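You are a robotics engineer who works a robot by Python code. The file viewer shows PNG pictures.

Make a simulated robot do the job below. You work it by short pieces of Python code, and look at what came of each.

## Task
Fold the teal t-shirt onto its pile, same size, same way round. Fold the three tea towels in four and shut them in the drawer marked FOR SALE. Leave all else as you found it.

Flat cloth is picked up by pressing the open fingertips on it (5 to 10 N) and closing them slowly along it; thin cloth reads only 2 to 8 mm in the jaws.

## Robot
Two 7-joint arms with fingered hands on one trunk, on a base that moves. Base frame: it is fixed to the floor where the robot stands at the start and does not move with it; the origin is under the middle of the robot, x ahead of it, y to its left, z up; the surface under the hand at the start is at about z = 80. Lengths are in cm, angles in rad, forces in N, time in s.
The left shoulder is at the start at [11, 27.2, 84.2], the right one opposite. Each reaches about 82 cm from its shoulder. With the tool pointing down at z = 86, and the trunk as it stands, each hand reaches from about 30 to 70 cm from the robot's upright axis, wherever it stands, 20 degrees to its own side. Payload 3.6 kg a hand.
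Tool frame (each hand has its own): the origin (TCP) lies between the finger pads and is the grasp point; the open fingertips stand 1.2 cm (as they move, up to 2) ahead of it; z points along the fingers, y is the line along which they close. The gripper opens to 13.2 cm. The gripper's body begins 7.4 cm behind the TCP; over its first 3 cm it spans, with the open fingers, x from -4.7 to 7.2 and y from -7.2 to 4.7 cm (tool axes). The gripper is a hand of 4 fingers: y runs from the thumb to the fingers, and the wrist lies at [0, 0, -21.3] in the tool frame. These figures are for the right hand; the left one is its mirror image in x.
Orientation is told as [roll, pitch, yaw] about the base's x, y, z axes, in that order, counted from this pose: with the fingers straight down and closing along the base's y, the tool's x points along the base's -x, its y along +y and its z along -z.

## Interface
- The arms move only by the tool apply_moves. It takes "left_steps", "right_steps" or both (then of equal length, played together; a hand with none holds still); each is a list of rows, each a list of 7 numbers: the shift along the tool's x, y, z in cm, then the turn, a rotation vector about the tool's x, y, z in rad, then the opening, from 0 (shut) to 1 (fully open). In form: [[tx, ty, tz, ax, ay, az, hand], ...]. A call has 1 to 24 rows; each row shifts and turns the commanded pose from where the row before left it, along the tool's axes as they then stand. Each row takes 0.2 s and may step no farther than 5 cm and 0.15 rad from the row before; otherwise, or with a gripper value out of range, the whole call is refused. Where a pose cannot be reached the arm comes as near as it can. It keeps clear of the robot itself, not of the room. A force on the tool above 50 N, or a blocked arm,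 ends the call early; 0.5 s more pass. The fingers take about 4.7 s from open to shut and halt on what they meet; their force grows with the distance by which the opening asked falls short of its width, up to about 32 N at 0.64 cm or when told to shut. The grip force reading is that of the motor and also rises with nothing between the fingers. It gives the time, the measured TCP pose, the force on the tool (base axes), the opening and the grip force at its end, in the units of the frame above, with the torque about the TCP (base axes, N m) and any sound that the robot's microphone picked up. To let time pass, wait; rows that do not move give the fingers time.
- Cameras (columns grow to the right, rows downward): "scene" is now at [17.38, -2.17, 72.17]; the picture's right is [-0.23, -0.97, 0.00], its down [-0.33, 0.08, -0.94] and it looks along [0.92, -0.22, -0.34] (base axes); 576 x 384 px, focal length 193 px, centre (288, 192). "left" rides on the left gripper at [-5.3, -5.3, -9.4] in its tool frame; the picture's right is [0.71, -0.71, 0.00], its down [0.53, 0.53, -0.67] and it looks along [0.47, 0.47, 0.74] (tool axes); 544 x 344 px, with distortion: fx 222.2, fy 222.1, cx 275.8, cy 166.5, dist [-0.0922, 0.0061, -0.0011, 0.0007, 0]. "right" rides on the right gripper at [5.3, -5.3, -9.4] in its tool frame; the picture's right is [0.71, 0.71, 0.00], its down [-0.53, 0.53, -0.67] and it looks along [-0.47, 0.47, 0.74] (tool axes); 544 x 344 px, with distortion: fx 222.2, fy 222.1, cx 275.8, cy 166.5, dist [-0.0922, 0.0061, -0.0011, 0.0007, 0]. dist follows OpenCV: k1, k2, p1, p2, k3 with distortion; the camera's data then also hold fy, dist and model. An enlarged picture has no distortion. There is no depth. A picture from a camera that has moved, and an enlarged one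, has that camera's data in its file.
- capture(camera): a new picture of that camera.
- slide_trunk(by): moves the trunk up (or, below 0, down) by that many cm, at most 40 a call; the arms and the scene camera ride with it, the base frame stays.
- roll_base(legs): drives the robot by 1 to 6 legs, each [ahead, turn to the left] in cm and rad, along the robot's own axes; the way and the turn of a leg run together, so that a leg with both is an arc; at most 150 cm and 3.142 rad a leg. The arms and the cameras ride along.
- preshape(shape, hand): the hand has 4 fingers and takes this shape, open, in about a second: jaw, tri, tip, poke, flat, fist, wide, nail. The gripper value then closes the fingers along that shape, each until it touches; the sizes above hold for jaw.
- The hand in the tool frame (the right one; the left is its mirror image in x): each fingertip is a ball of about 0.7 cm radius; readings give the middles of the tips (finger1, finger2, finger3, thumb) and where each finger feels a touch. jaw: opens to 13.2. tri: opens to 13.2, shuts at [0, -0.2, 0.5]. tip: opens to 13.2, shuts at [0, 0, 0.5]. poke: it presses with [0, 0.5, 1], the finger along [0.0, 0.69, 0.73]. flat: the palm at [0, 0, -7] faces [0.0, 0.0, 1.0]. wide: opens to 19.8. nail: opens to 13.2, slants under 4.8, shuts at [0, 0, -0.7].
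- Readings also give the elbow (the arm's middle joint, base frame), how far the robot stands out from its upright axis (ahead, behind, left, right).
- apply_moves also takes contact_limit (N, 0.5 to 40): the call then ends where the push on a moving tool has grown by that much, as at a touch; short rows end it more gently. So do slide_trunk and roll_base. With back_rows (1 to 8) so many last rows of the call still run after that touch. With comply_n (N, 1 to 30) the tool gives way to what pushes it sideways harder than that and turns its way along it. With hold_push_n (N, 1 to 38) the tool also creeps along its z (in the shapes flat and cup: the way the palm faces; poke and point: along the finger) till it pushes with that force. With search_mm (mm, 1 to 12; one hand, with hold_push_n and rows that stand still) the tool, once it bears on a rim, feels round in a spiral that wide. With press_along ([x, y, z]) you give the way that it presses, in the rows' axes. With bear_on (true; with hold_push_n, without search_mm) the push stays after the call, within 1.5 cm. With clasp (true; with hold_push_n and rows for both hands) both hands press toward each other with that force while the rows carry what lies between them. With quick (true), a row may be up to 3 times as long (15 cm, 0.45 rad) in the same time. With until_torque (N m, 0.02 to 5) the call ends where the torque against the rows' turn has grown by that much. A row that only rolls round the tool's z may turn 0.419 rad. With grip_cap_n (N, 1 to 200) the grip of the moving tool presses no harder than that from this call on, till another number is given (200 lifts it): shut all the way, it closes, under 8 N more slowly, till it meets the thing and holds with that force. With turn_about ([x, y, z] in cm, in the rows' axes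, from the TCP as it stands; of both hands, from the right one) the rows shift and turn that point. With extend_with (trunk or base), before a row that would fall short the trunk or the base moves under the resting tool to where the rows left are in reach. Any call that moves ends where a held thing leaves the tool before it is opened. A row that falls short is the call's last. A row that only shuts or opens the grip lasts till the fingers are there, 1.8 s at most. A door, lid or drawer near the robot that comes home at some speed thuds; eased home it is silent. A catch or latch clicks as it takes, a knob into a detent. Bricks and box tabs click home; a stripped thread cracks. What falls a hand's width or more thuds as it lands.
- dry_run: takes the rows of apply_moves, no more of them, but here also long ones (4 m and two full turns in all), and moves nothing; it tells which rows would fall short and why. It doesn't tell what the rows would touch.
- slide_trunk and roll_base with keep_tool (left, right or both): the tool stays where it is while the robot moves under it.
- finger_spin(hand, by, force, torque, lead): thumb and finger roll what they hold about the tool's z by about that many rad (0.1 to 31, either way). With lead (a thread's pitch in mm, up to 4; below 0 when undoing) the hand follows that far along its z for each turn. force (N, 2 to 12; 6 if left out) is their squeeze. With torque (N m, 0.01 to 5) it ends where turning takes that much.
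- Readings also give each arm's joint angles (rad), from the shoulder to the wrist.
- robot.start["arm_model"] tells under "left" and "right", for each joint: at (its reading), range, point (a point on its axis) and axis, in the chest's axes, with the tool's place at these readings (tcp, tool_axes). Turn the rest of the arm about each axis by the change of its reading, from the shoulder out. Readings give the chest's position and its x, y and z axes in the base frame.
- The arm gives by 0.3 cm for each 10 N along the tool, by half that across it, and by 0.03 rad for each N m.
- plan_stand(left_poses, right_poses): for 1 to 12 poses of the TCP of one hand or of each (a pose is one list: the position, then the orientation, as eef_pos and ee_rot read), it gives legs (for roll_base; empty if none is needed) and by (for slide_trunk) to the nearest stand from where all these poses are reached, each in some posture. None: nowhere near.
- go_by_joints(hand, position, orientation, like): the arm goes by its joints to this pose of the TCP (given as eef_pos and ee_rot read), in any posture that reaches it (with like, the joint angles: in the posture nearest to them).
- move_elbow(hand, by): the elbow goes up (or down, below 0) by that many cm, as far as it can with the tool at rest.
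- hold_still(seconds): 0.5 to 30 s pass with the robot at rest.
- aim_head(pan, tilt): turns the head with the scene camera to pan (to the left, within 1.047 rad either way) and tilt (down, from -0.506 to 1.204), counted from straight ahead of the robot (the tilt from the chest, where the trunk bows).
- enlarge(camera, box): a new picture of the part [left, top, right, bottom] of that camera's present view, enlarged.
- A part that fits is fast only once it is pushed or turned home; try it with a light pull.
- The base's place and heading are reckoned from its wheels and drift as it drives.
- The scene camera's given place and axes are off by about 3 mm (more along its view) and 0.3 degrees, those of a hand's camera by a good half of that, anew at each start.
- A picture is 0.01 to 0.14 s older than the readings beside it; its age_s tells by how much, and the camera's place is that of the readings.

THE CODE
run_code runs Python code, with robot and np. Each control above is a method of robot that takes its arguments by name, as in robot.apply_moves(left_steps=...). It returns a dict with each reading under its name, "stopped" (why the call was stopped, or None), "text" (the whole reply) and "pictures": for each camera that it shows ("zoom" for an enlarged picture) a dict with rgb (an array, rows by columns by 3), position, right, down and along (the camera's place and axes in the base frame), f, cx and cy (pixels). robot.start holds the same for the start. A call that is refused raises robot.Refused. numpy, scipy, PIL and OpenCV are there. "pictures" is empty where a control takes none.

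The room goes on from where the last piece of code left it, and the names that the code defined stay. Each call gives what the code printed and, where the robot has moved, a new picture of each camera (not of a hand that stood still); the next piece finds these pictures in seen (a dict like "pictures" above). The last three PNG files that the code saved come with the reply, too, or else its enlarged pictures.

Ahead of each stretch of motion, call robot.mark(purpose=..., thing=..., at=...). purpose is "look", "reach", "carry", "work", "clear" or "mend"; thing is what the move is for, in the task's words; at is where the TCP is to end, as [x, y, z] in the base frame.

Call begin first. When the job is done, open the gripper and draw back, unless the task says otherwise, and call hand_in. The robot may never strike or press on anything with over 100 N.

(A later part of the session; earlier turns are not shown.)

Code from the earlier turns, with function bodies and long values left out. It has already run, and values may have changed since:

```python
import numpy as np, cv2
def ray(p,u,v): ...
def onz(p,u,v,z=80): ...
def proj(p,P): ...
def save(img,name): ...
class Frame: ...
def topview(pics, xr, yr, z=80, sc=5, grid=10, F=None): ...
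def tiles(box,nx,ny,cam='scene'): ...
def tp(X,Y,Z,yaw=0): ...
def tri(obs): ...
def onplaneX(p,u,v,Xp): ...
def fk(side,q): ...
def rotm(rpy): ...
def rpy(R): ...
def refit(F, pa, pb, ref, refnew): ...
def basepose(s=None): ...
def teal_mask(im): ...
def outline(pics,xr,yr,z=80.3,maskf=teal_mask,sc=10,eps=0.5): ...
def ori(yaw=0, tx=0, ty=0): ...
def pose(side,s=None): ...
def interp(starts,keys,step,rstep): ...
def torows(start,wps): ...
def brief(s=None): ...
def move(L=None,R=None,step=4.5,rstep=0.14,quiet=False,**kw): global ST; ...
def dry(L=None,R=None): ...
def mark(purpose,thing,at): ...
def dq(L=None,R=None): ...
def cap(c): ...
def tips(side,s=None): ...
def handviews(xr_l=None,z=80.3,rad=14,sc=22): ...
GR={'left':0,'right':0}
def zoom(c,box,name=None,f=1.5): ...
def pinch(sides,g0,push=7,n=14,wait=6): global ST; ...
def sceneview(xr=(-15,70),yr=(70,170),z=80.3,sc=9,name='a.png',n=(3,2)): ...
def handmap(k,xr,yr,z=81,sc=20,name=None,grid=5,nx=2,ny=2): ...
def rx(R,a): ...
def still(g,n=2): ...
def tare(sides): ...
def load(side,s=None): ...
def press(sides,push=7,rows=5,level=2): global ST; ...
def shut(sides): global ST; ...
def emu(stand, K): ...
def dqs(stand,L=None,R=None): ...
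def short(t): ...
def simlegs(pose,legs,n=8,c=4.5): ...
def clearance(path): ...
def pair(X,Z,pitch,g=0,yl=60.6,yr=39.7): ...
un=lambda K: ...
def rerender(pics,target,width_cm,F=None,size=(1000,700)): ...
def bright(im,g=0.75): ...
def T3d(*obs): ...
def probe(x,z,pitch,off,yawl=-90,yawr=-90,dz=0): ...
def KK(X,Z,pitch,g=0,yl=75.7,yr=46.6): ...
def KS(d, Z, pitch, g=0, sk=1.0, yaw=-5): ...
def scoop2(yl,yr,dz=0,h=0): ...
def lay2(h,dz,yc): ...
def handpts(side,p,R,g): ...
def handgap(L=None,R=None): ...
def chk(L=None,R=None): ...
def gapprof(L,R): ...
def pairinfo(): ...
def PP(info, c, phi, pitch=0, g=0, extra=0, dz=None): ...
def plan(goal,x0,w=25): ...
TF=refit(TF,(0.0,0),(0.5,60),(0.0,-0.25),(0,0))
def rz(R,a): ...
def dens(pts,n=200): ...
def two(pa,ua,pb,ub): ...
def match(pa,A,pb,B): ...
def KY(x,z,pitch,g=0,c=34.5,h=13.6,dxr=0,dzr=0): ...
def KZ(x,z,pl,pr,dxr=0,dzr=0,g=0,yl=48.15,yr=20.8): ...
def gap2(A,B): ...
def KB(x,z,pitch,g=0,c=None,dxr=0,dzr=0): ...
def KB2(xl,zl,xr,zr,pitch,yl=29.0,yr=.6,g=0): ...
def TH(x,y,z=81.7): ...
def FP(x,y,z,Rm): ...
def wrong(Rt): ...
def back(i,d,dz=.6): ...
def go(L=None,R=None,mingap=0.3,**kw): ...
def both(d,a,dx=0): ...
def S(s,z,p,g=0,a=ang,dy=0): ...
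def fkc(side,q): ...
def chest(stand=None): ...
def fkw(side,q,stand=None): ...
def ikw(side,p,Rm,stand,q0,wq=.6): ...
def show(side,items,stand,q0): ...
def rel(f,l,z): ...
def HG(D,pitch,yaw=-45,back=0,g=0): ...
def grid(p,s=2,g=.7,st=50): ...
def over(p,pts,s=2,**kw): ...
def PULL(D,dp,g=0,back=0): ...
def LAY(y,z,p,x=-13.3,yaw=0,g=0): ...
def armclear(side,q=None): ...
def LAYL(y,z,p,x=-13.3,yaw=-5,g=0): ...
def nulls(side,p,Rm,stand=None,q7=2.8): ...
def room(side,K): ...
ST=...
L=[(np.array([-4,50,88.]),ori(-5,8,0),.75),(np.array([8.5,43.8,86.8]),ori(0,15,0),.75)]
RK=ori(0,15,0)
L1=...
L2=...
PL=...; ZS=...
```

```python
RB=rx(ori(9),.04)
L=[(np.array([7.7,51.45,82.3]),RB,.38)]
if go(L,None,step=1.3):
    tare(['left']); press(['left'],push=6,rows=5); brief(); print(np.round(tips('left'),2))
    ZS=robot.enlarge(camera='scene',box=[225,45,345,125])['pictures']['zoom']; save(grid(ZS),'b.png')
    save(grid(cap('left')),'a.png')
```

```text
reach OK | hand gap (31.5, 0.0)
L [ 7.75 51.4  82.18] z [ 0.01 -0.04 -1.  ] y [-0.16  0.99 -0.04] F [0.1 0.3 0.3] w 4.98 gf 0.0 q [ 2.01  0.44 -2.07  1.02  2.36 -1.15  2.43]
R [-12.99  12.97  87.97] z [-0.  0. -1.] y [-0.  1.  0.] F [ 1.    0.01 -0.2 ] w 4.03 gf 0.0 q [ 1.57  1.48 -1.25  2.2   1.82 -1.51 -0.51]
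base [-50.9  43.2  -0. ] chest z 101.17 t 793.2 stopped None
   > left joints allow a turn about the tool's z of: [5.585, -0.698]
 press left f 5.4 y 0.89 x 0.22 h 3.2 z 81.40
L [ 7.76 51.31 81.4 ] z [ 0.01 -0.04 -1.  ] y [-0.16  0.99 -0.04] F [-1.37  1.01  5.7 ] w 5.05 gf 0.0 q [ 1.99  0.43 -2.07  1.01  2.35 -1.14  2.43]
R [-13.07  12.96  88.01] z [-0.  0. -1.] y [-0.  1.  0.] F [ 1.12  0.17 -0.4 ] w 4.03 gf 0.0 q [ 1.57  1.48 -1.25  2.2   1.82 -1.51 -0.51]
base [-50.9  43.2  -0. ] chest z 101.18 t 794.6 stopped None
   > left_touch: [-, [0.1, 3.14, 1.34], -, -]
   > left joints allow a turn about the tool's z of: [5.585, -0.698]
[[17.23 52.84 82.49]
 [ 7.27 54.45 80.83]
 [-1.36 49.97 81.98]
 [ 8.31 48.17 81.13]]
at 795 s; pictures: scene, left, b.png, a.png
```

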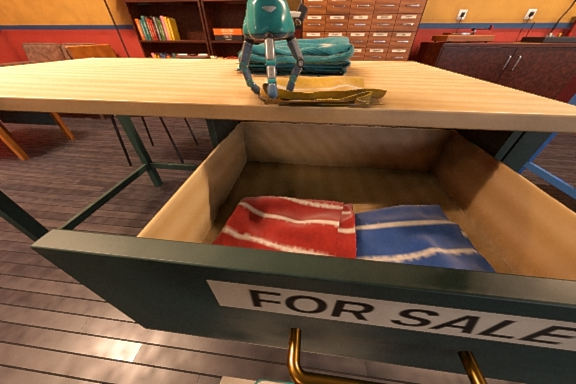

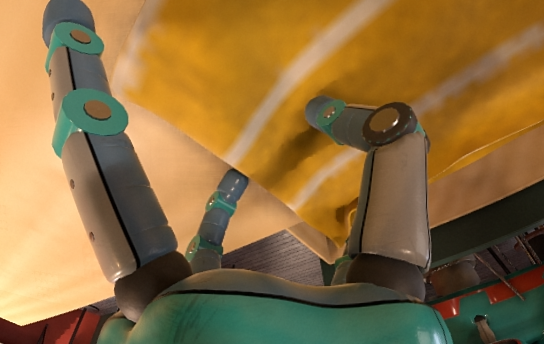

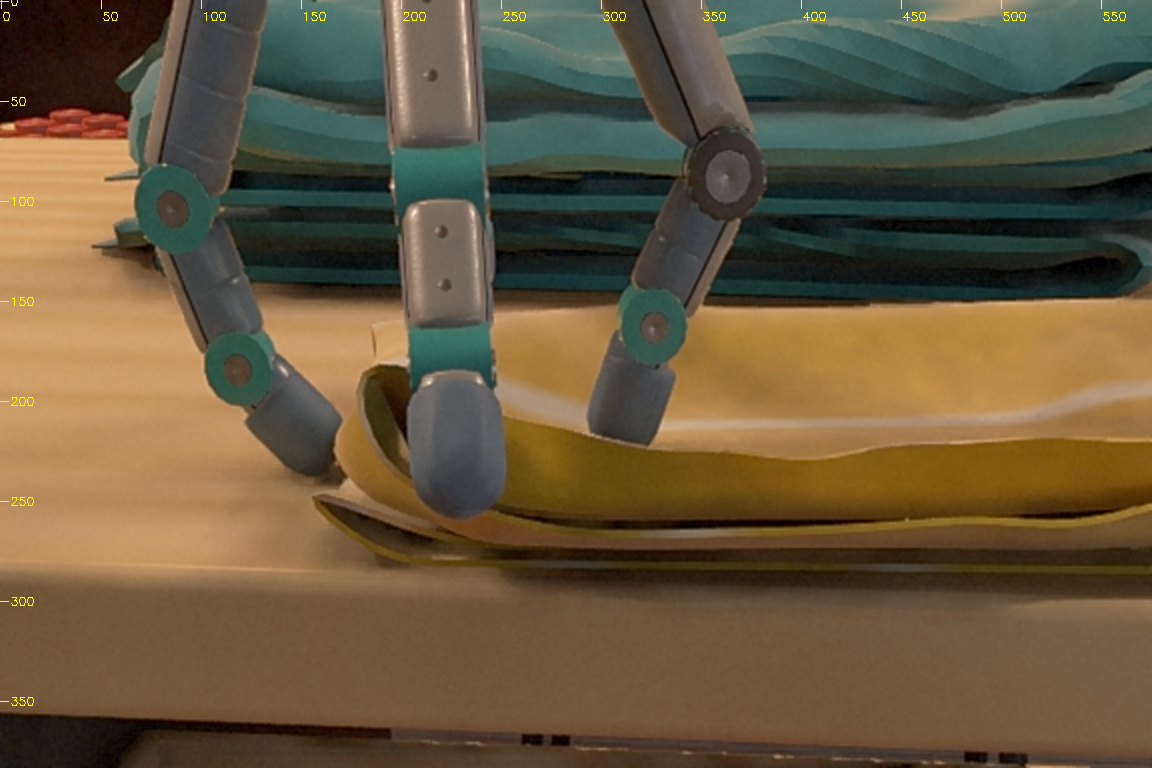

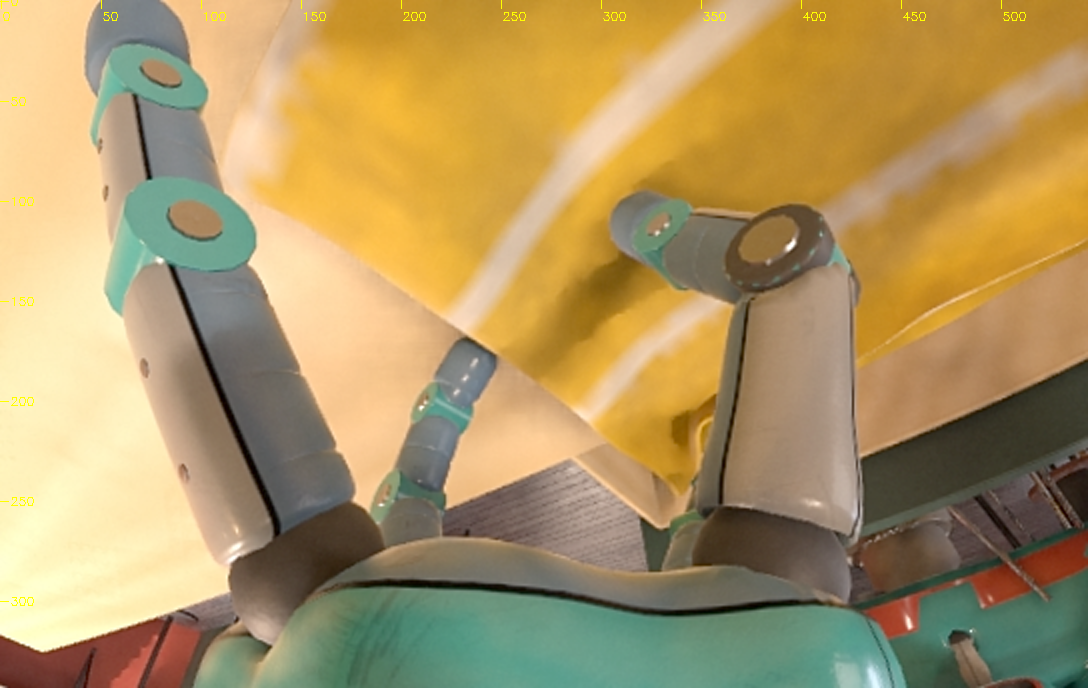

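```python
shut(['left'])
ZS=robot.enlarge(camera='scene',box=[225,45,345,125])['pictures']['zoom']; save(grid(ZS),'c.png')
p1,Rm1=pose('left')
L=[(p1+[0,0,2.5],Rm1,0),(p1+[0,-1,6.5],rx(ori(7),.02),0)]
mark('carry','yellow tea towel',(-10,54,64))
if ST['left_gripper_width']>.3 and go(L,None,step=1.6):
    ZS=robot.enlarge(camera='scene',box=[225,10,405,130])['pictures']['zoom']; save(grid(ZS),'b.png')
    save(grid(cap('left')),'a.png')
```

```text
L [ 7.78 51.4  81.43] z [ 0.01 -0.04 -1.  ] y [-0.16  0.99 -0.04] F [-0.54 -0.23  6.6 ] w 1.18 gf 32.1 q [ 2.    0.43 -2.08  1.01  2.35 -1.14  2.43]
R [-13.06  12.98  88.01] z [-0.  0. -1.] y [-0.  1.  0.] F [ 1.32  0.27 -0.5 ] w 4.03 gf 0.1 q [ 1.57  1.48 -1.25  2.2   1.82 -1.51 -0.51]
base [-50.9  43.2  -0. ] chest z 101.17 t 797.9 stopped None
   > left joints allow a turn about the tool's z of: [5.585, -0.698]
left [[-8.12, -0.11, 0.1], [0.04, 0.49, 0.24], [8.39, -0.02, -0.04], [0.04, -0.89, 0.31]]
reach OK | hand gap (32.5, 0.8)
L [ 7.75 50.32 87.59] z [-0.   -0.02 -1.  ] y [-0.13  0.99 -0.02] F [ 0.23 -0.54 -0.5 ] w 1.06 gf 32.2 q [ 2.06  0.43 -2.01  0.93  2.36 -1.31  2.4 ]
R [-13.    12.97  87.99] z [-0.  0. -1.] y [-0.  1.  0.] F [ 1.04 -0.27 -0.2 ] w 4.03 gf 0.0 q [ 1.57  1.48 -1.25  2.2   1.82 -1.51 -0.51]
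base [-50.9  43.2  -0. ] chest z 101.17 t 799.6 stopped None
   > left joints allow a turn about the tool's z of: [5.411, -0.698]
at 800 s; pictures: scene, left, c.png, b.png, a.png
```

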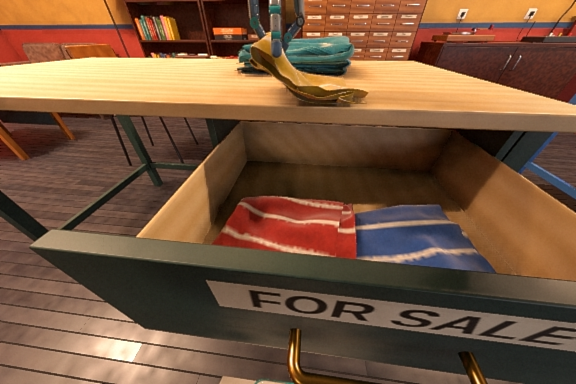

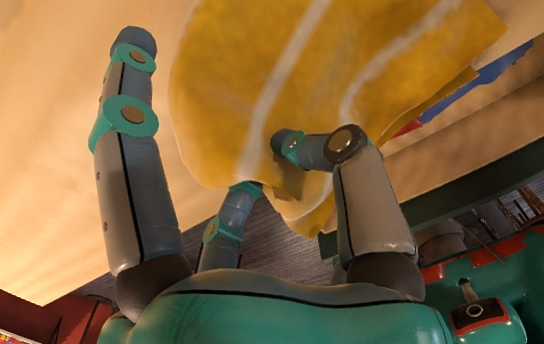

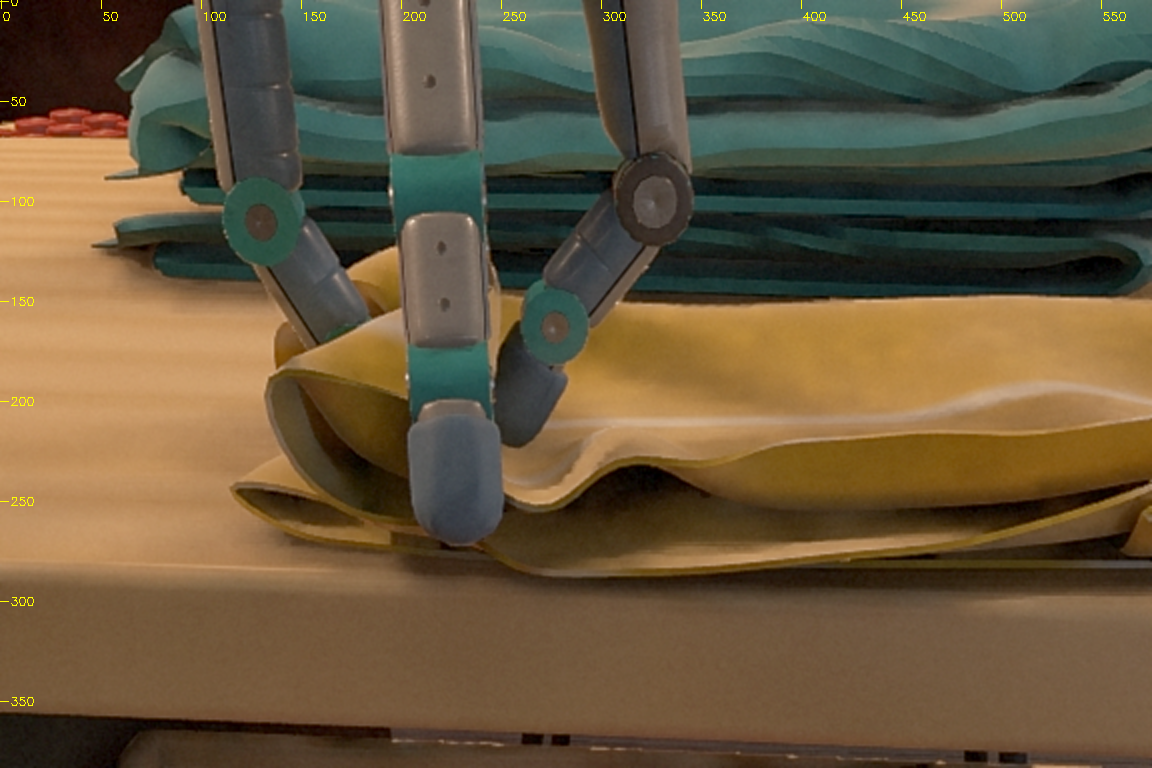

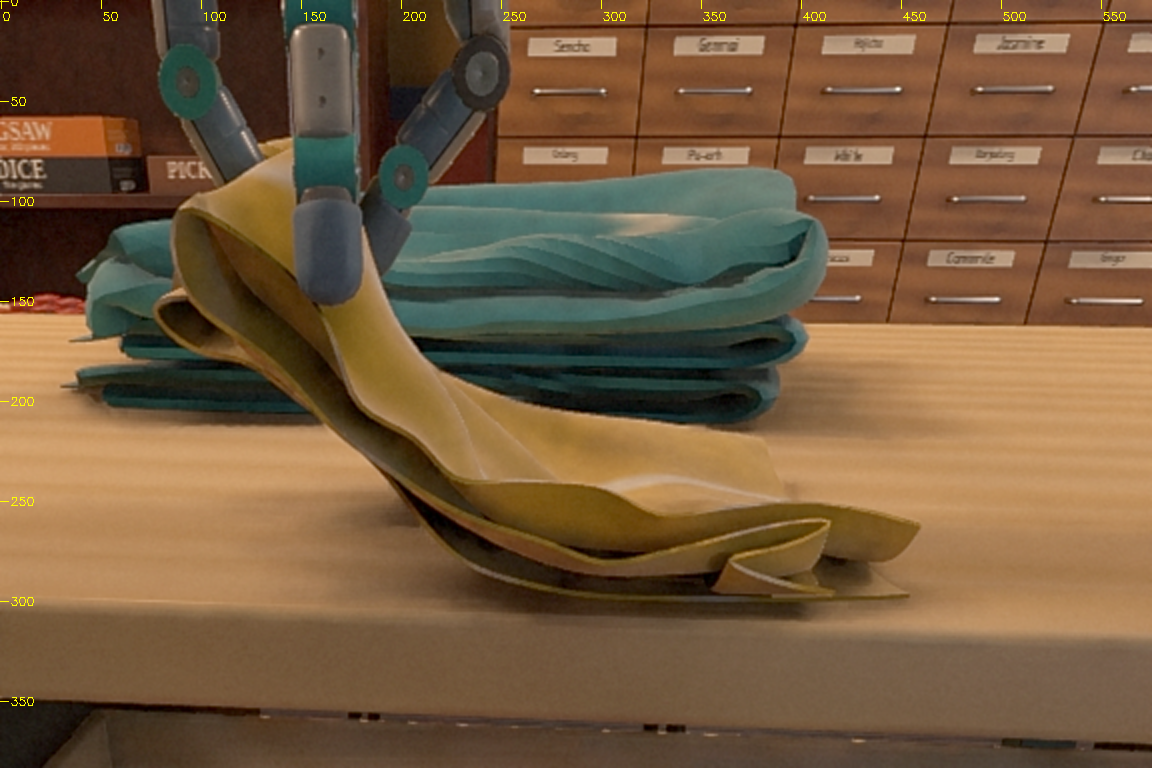

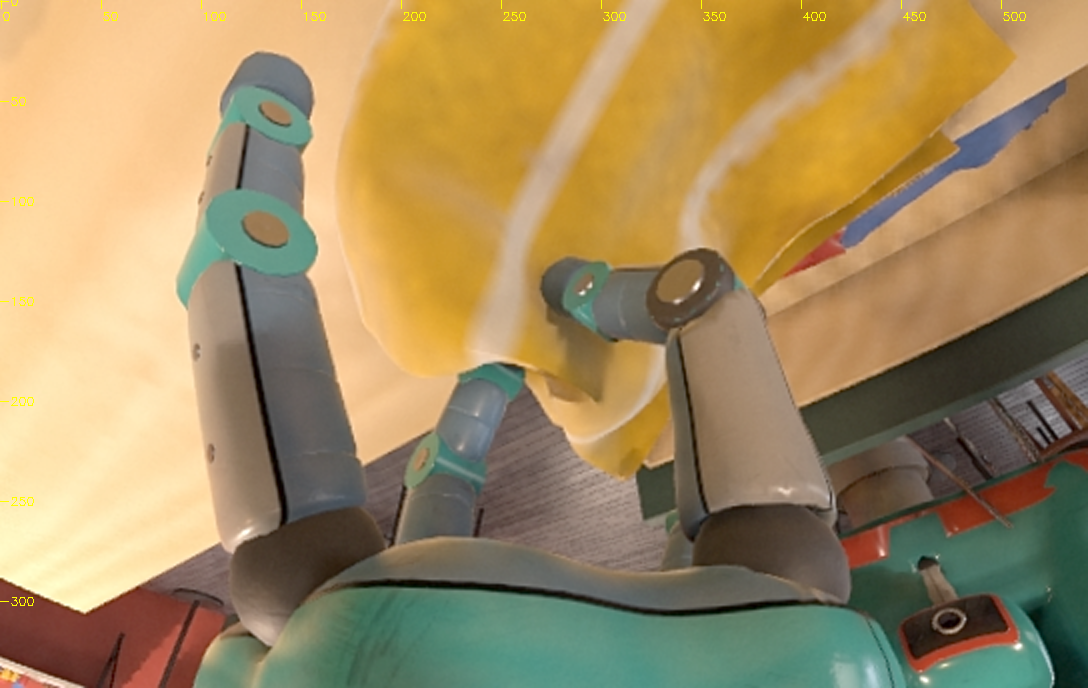

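```python
L=[(np.array([6.8,48.5,92]),ori(5),0),(np.array([4.5,47,97]),ori(2),0),(np.array([1.5,46,100.8]),ori(-1),0),(np.array([-3.5,44.5,102.8]),ori(-5),0),LAYL(41,102.5,8,-9.5,-9),LAYL(37.5,97.5,18,-13.2,-12),LAYL(35,87.5,26,-13.5,-13)]
print(room('left',L))
if go(L,None,step=2.2):
    ZS=robot.enlarge(camera='scene',box=[250,60,520,280])['pictures']['zoom']; save(grid(ZS),'b.png')
    ZR=robot.enlarge(camera='right',box=[250,60,490,230])['pictures']['zoom']; save(grid(ZR,g=.55),'a.png')
```

```text
{'front': 10.3, 'table': 7.1, 'wallL': 18.7, 'wallR': 27.3}
reach OK | hand gap (12.4, 0.97)
L [-13.59  35.06  87.4 ] z [-0.   -0.44 -0.9 ] y [ 0.23  0.88 -0.43] F [ 0.04  0.22 -0.6 ] w 0.99 gf 31.9 q [ 2.31  0.52 -1.93  1.85  2.3  -0.51  2.69]
R [-13.02  12.96  88.  ] z [-0.  0. -1.] y [-0.  1.  0.] F [ 1.12  0.17 -0.3 ] w 4.03 gf 0.0 q [ 1.57  1.48 -1.24  2.2   1.82 -1.51 -0.51]
base [-50.9  43.2  -0. ] chest z 101.16 t 808.9 stopped None
   > left joints allow a turn about the tool's z of: [5.934, -0.698]
at 810 s; pictures: scene, left, b.png, a.png
```

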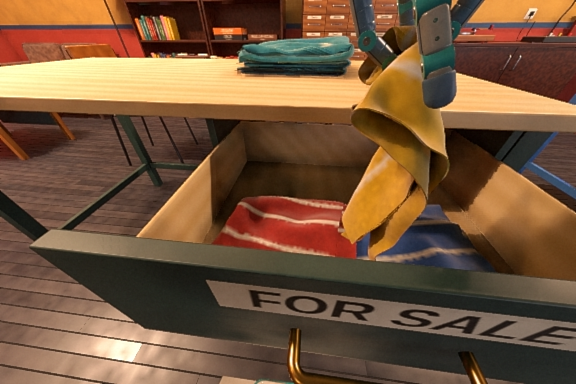

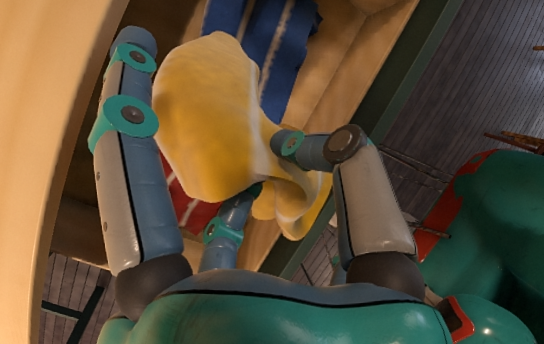

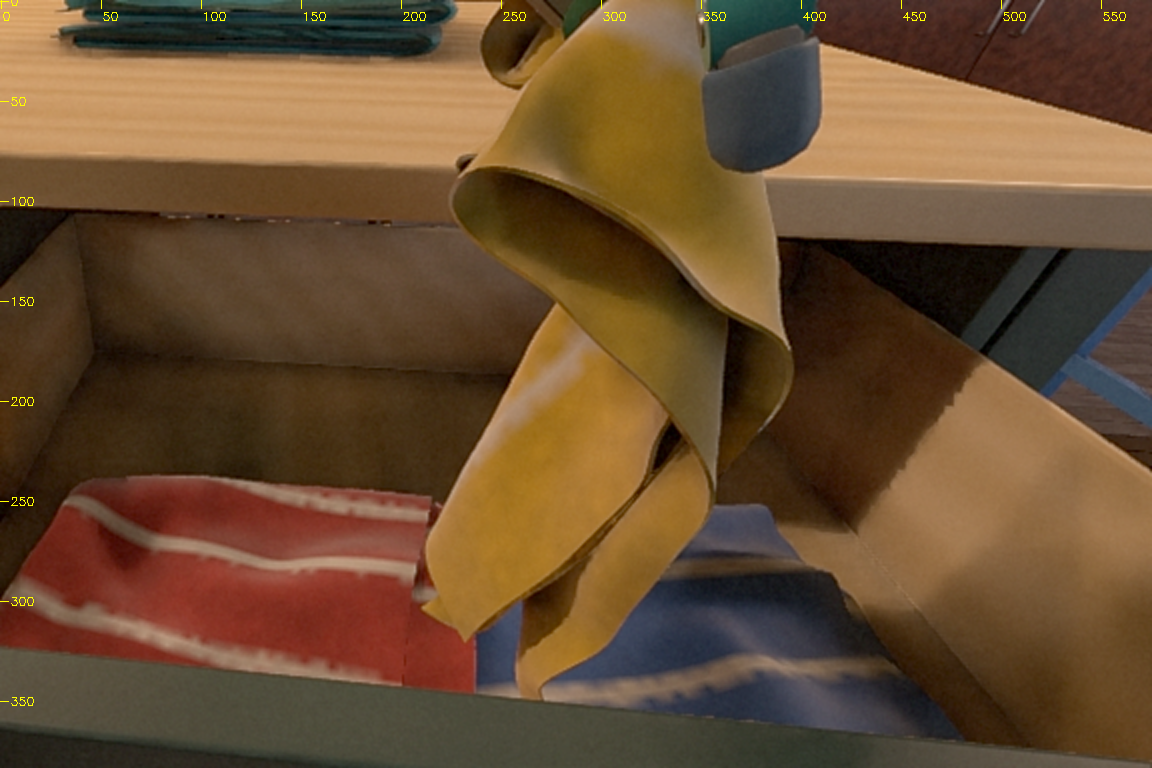

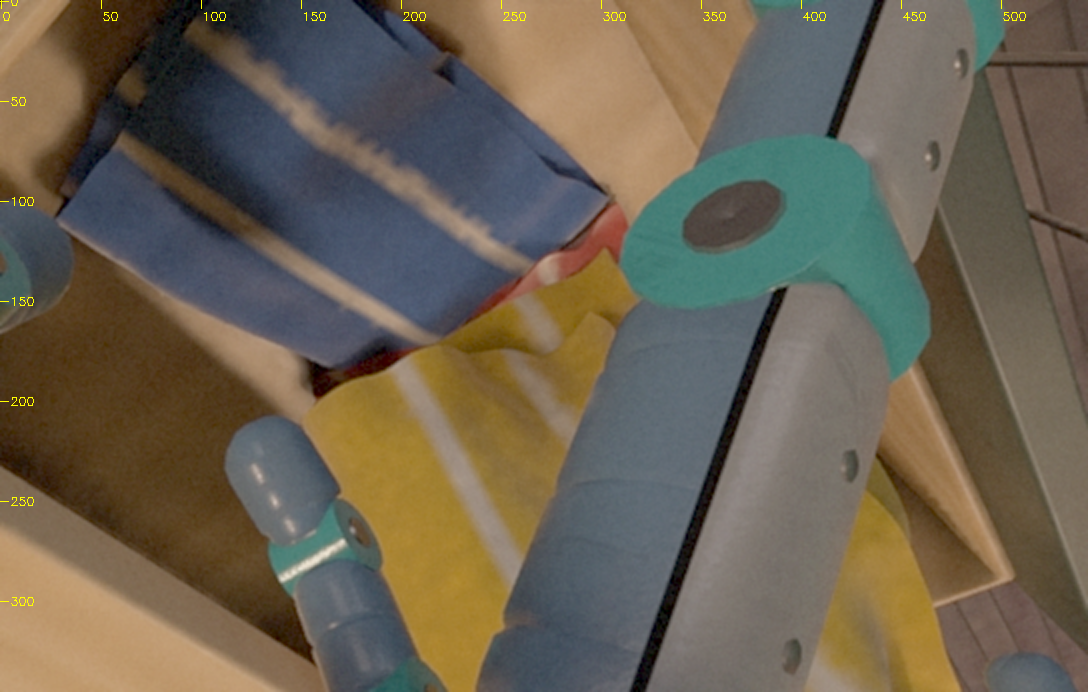

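```python
PL=cap('left')
T3d((ZS,266,350),(ZR,303,125))
match(ZR,[(298,157),(258,150),(200,182),(153,205)],ZS,[(212,304),(233,319),(260,300),(262,335),(266,350),(305,320),(355,255),(358,235),(394,190)])
match(PL,[(220,31),(160,70)],ZR,[(153,205),(175,188),(200,182),(225,170),(258,150)])
for X in (-13,-15,-17): print(X,onplaneX(ZS,233,319,X),onplaneX(ZS,212,304,X))
ZS2=robot.enlarge(camera='scene',box=[320,140,460,270])['pictures']['zoom']; save(grid(ZS2),'b.png')
ZL=robot.enlarge(camera='left',box=[130,10,370,260])['pictures']['zoom']; save(grid(ZL,g=1.2),'a.png')
```

```text
[-19.9   34.15  66.26] [0.33 0.33]
(298, 157) [-18.4  31.5  71.9] err 0.02 [327. 291.] range [-18.4  34.8  68.4] [-18.4  31.2  72.3]
(258, 150) [-16.5  30.   70.5] err 0.02 [331. 286.] range [-16.1  33.7  66. ] [-16.5  29.7  70.9]
(200, 182) [-12.3  26.8  73.7] err 0.00 [371. 219.] range [-12.2  27.   73.4] [-12.4  26.5  74. ]
(153, 205) [-9.2 24.8 75.4] err 0.89 [394. 190.] range [-9.1 24.9 75.2] [-9.2 24.8 75.4]
(220, 31) [-6.9 27.9 71.2] err 0.55 [153. 205.] range [-6.9 27.9 71.2] [-6.9 27.9 71.2]
(160, 70) [-0.8 35.1 62. ] err 2.67 [153. 205.] range [-0.8 35.1 62. ] [-0.8 35.1 62. ]
-13 [-13.    34.56  61.13] [-13.    36.97  63.18]
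-15 [-15.    35.42  63.73] [-15.    37.62  65.59]
-17 [-17.    36.29  66.34] [-17.    38.26  68.01]
at 810 s; pictures: b.png, a.png
```

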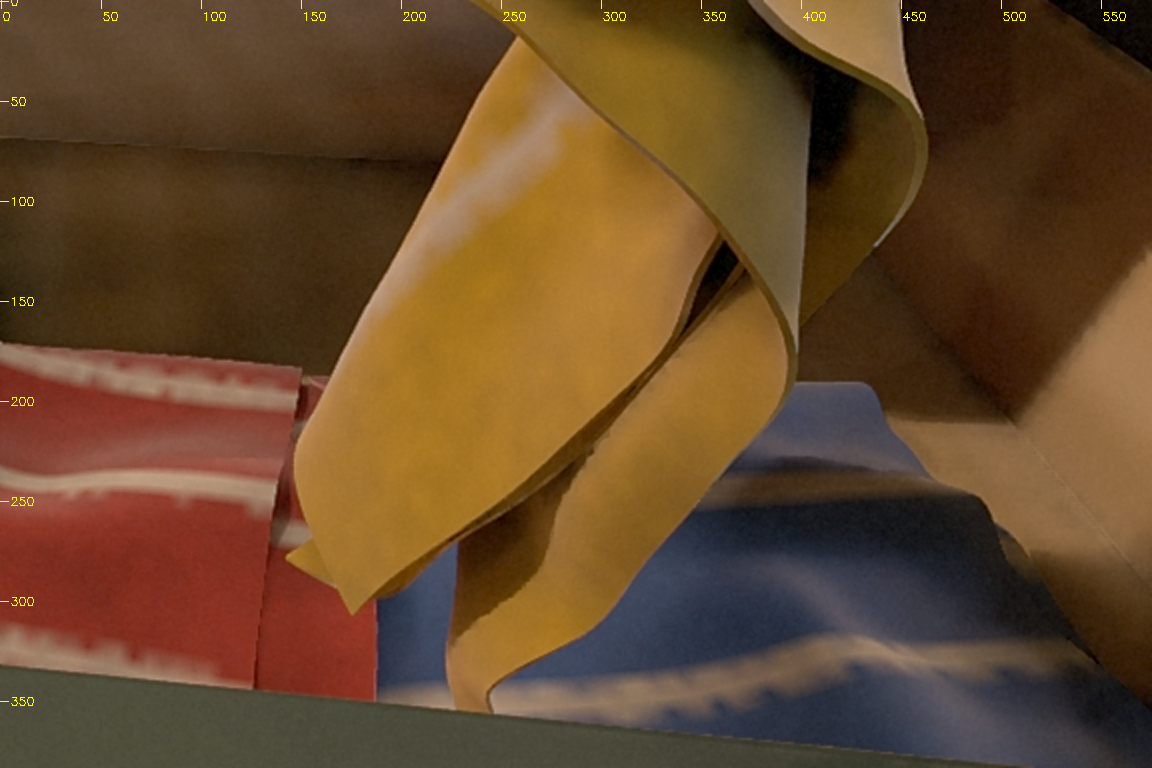

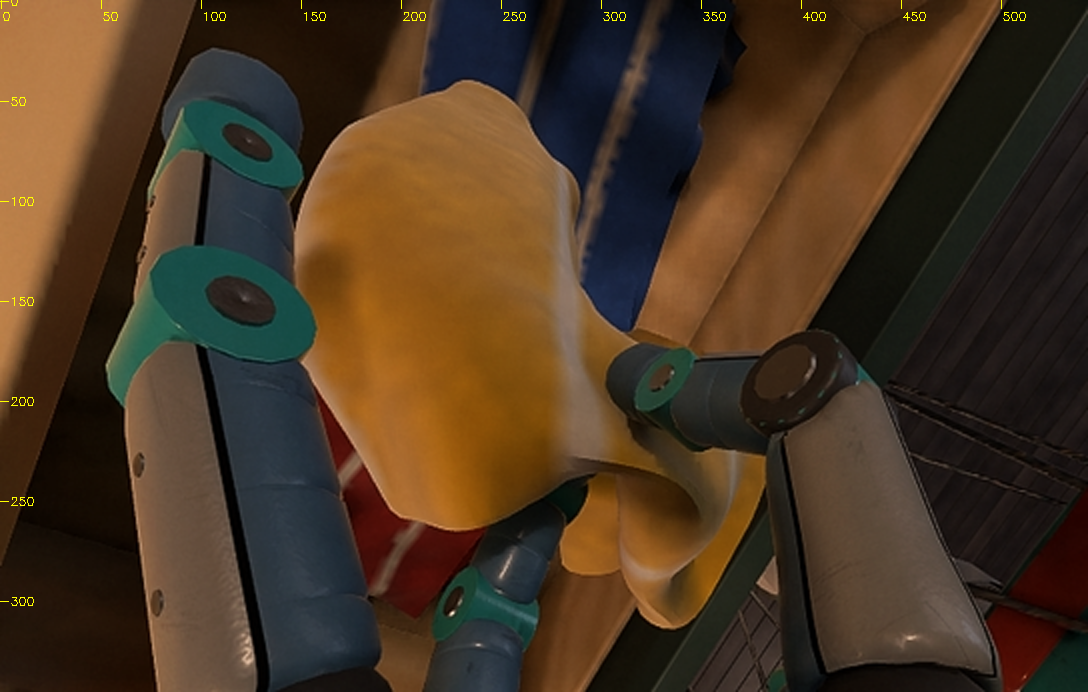

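```python
L=[LAYL(29,87.3,33,-13.3,-13),LAYL(24.5,86,40,-13,-13),LAYL(23.8,83,42,-13,-13),LAYL(27.5,81,41,-12.7,-13),LAYL(32,78.5,39,-12.3,-12),LAYL(37,75,37,-11.8,-11)]
L2=[LAYL(42,71,35,-11.3,-10),LAYL(46.5,67,33,-10.8,-9),LAYL(49.8,64.2,31,-10.5,-8)]
print(room('left',L+L2),chk(L+L2,None))
if go(L,None,step=1.5,rstep=.07,mingap=1):
    ZS=robot.enlarge(camera='scene',box=[270,110,510,290])['pictures']['zoom']; save(grid(ZS),'b.png')
    ZR=robot.enlarge(camera='right',box=[230,10,470,200])['pictures']['zoom']; save(grid(ZR,g=.55),'a.png')
```

```text
reach OK | hand gap (3.0, 0.22)
{'front': 4.6, 'table': 2.3, 'wallL': 1.3, 'wallR': 15.8} True
reach OK | hand gap (3.0, 0.33)
L [-11.72  37.    75.13] z [ 0.  -0.6 -0.8] y [ 0.19  0.78 -0.59] F [ 0.08 -0.06 -0.1 ] w 0.99 gf 32.1 q [ 2.05  0.46 -2.14  1.86  2.11 -0.06  2.66]
R [-13.01  12.96  87.98] z [-0.  0. -1.] y [-0.  1.  0.] F [ 0.78 -0.45 -0.4 ] w 4.03 gf 0.0 q [ 1.57  1.48 -1.24  2.2   1.82 -1.51 -0.51]
base [-50.9  43.2  -0. ] chest z 101.16 t 814.8 stopped None
   > left joints allow a turn about the tool's z of: [5.934, -1.047]
at 815 s; pictures: scene, left, b.png, a.png
```

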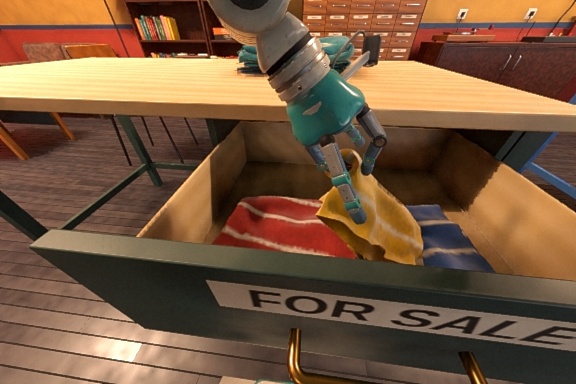

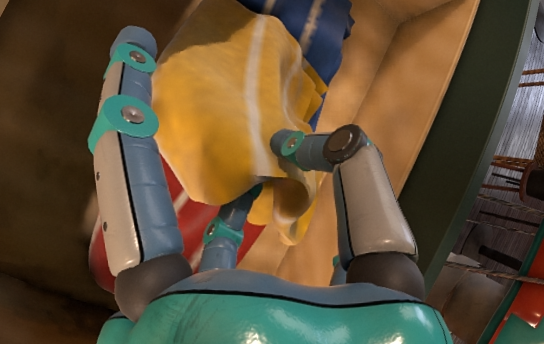

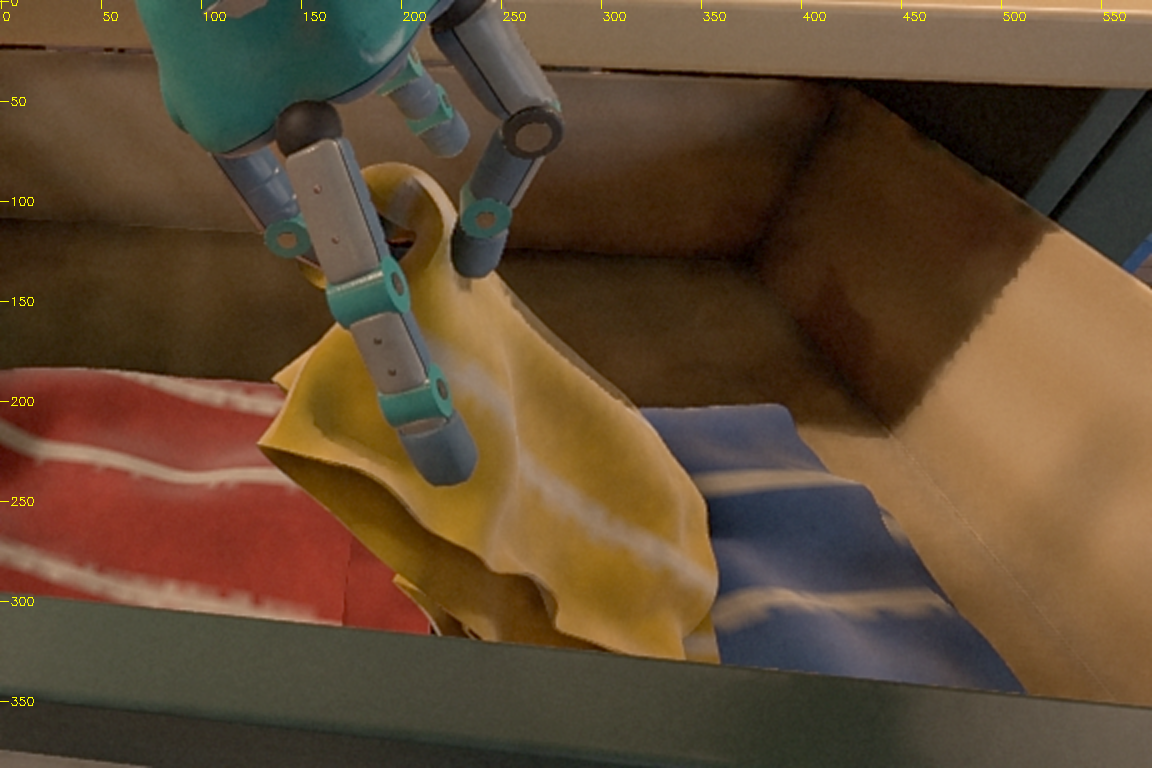

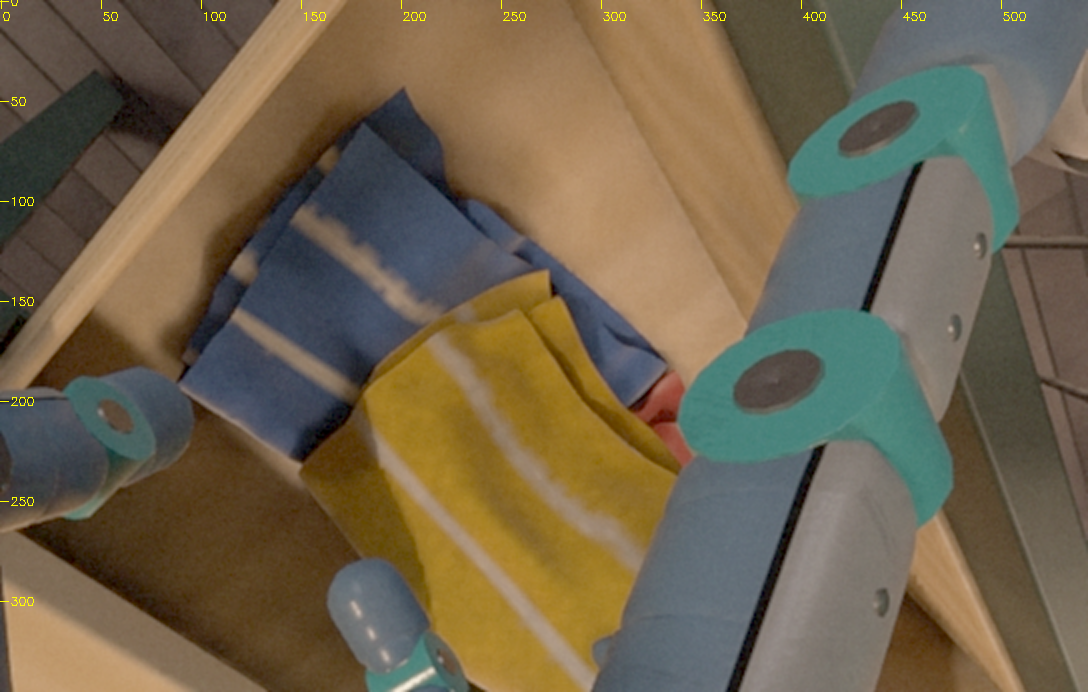

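```python
if go(L2,None,step=.9,rstep=.06,contact_limit=5):
    ZS=robot.enlarge(camera='scene',box=[200,140,440,290])['pictures']['zoom']; save(grid(ZS),'b.png')
    ZR=robot.enlarge(camera='right',box=[250,60,490,230])['pictures']['zoom']; save(grid(ZR,g=.55),'a.png')
    save(grid(cap('left')),'c.png')
```

```text
reach OK | hand gap (19.3, 0.0)
L [-10.46  49.77  64.15] z [-0.   -0.52 -0.86] y [ 0.14  0.85 -0.51] F [ 0.18 -0.26  0.1 ] w 0.99 gf 32.0 q [ 1.79  0.61 -2.29  1.84  1.98 -0.04  2.5 ]
R [-13.01  12.94  87.98] z [-0.  0. -1.] y [-0.  1.  0.] F [ 1.09 -0.55 -0.3 ] w 4.03 gf 0.1 q [ 1.57  1.48 -1.24  2.2   1.82 -1.51 -0.51]
base [-50.9  43.2  -0. ] chest z 101.16 t 822.3 stopped None
   > left joints allow a turn about the tool's z of: [6.283, -1.222]
at 822 s; pictures: scene, left, b.png, a.png, c.png
```

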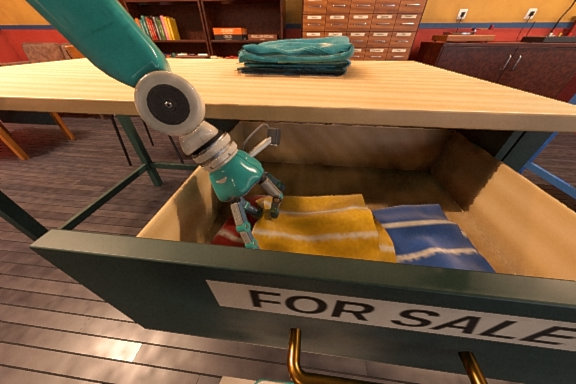

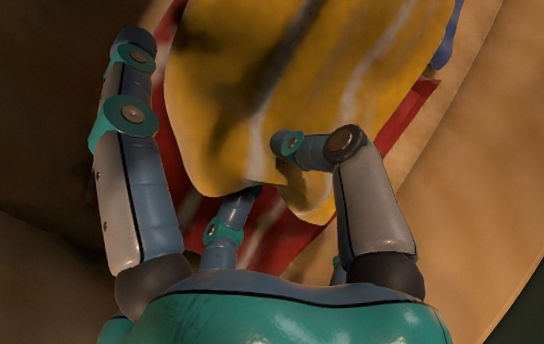

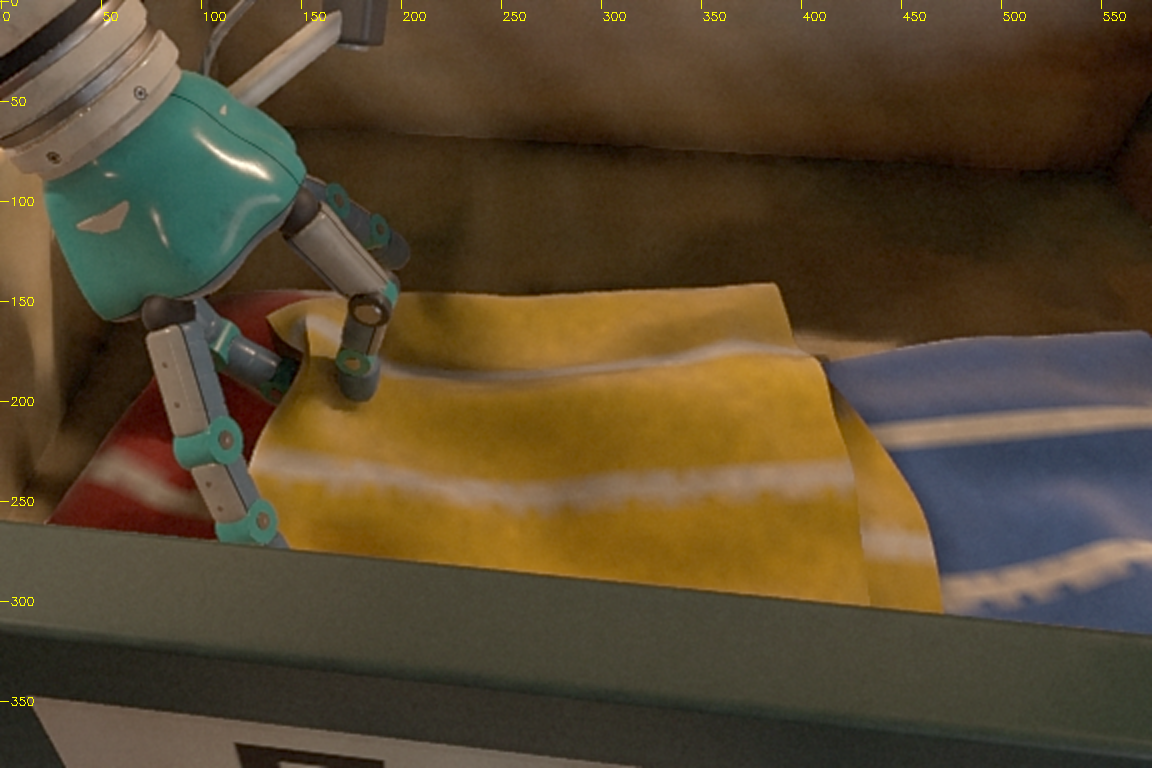

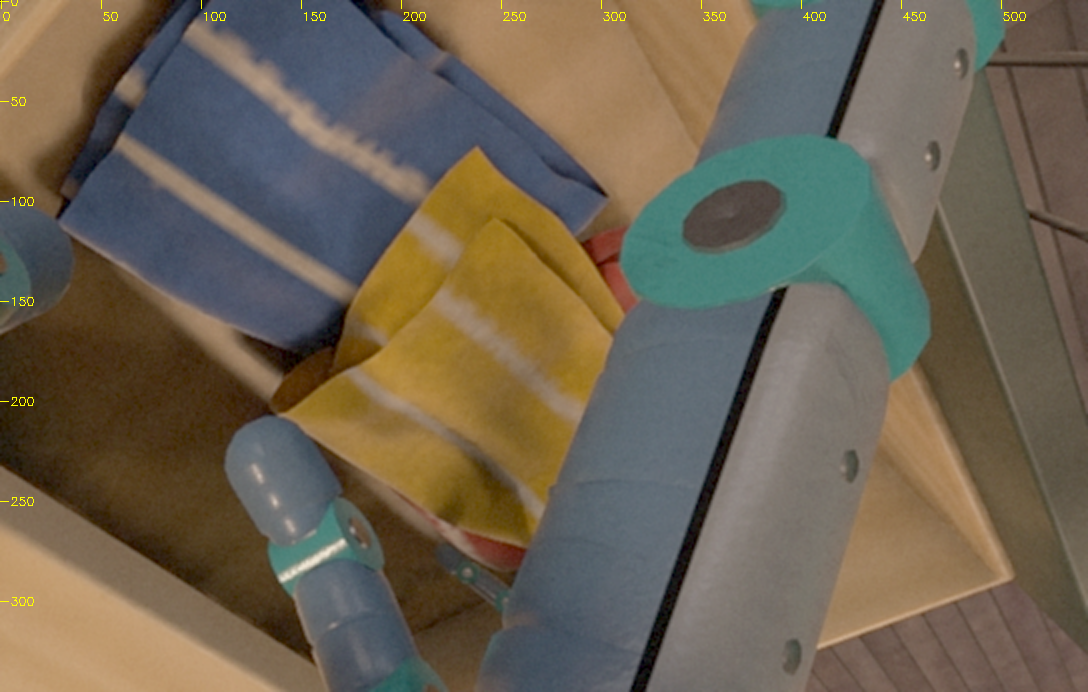

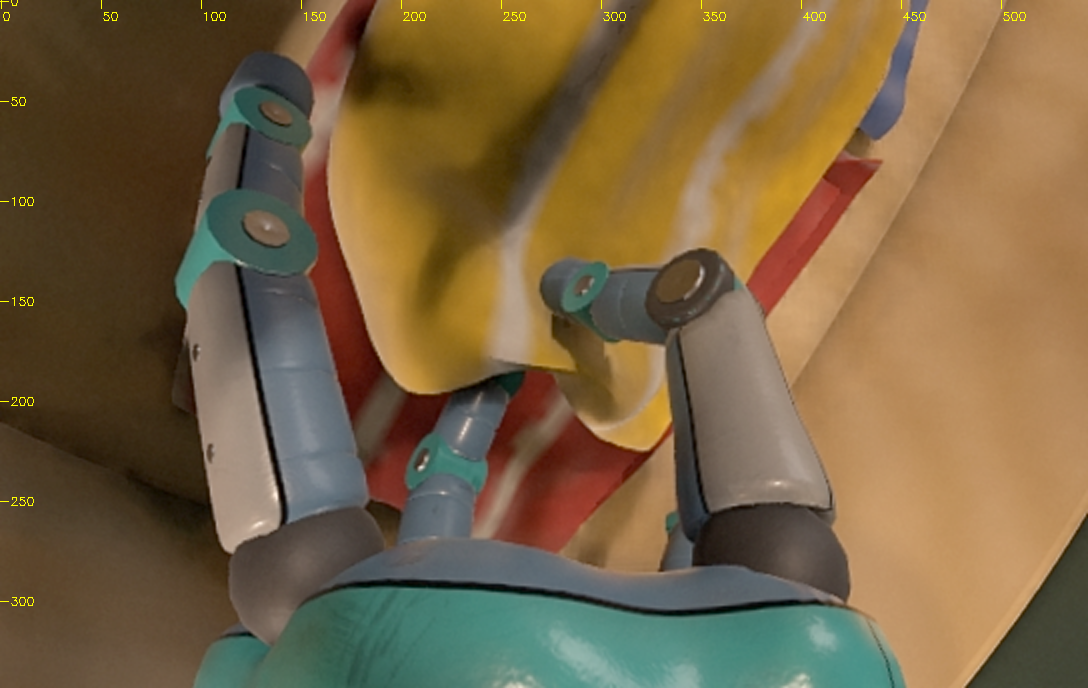

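```python
G=.3
L1=[LAYL(51.3,64.3,24,-10.5,-9,G),LAYL(53,65,14,-10.7,-10,G),LAYL(54.3,67.5,6,-11.7,-12,G)]
L2=[LAYL(54,72.5,2,-13,-13,G),LAYL(54,79.5,0,-13.2,-13,G),LAYL(57,86,0,-12,-13,G),(np.array([-10,66,90.]),ori(-15),G)]
print(room('left',L1+L2))
if chk(L1+L2,None):
    mark('clear','yellow tea towel',L2[-1][0])
    ST=robot.apply_moves(left_steps=still(G,1)); GR['left']=G; brief()
    move(L1,None,step=1.0,rstep=.07,quiet=True); move(L2,None,step=3)
    ZS=robot.enlarge(camera='scene',box=[200,150,510,290])['pictures']['zoom']; save(grid(ZS),'b.png')
    ZR=robot.enlarge(camera='right',box=[230,10,470,200])['pictures']['zoom']; save(grid(ZR,g=.55),'a.png')
```

```text
{'front': 2.4, 'table': 2.4, 'wallL': 1.4, 'wallR': 33.1}
reach OK | hand gap (26.8, 0.54)
L [-10.46  49.78  64.16] z [-0.   -0.52 -0.86] y [ 0.14  0.85 -0.51] F [ 0.14  0.02 -0.2 ] w 4.03 gf 0.0 q [ 1.79  0.61 -2.29  1.84  1.98 -0.04  2.5 ]
R [-13.    12.97  87.98] z [-0.  0. -1.] y [-0.  1.  0.] F [ 1.36 -0.51 -0.1 ] w 4.03 gf 0.0 q [ 1.57  1.48 -1.24  2.2   1.82 -1.51 -0.51]
base [-50.9  43.2  -0. ] chest z 101.16 t 823.5 stopped None
   > left joints allow a turn about the tool's z of: [6.283, -1.222]
L [-9.99 65.88 90.02] z [-0.  0. -1.] y [0.26 0.97 0.  ] F [-0.04  0.28 -0.1 ] w 3.95 gf 0.0 q [ 2.4   1.14 -2.19  2.06  2.14 -1.08  2.3 ]
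R [-13.02  12.96  87.98] z [-0.  0. -1.] y [-0.  1.  0.] F [ 0.98  0.15 -0.3 ] w 4.03 gf 0.1 q [ 1.57  1.48 -1.25  2.2   1.82 -1.51 -0.51]
base [-50.9  43.2  -0. ] chest z 101.2 t 828.7 stopped None
   > left joints allow a turn about the tool's z of: [5.411, -0.873]
at 829 s; pictures: scene, left, b.png, a.png
```

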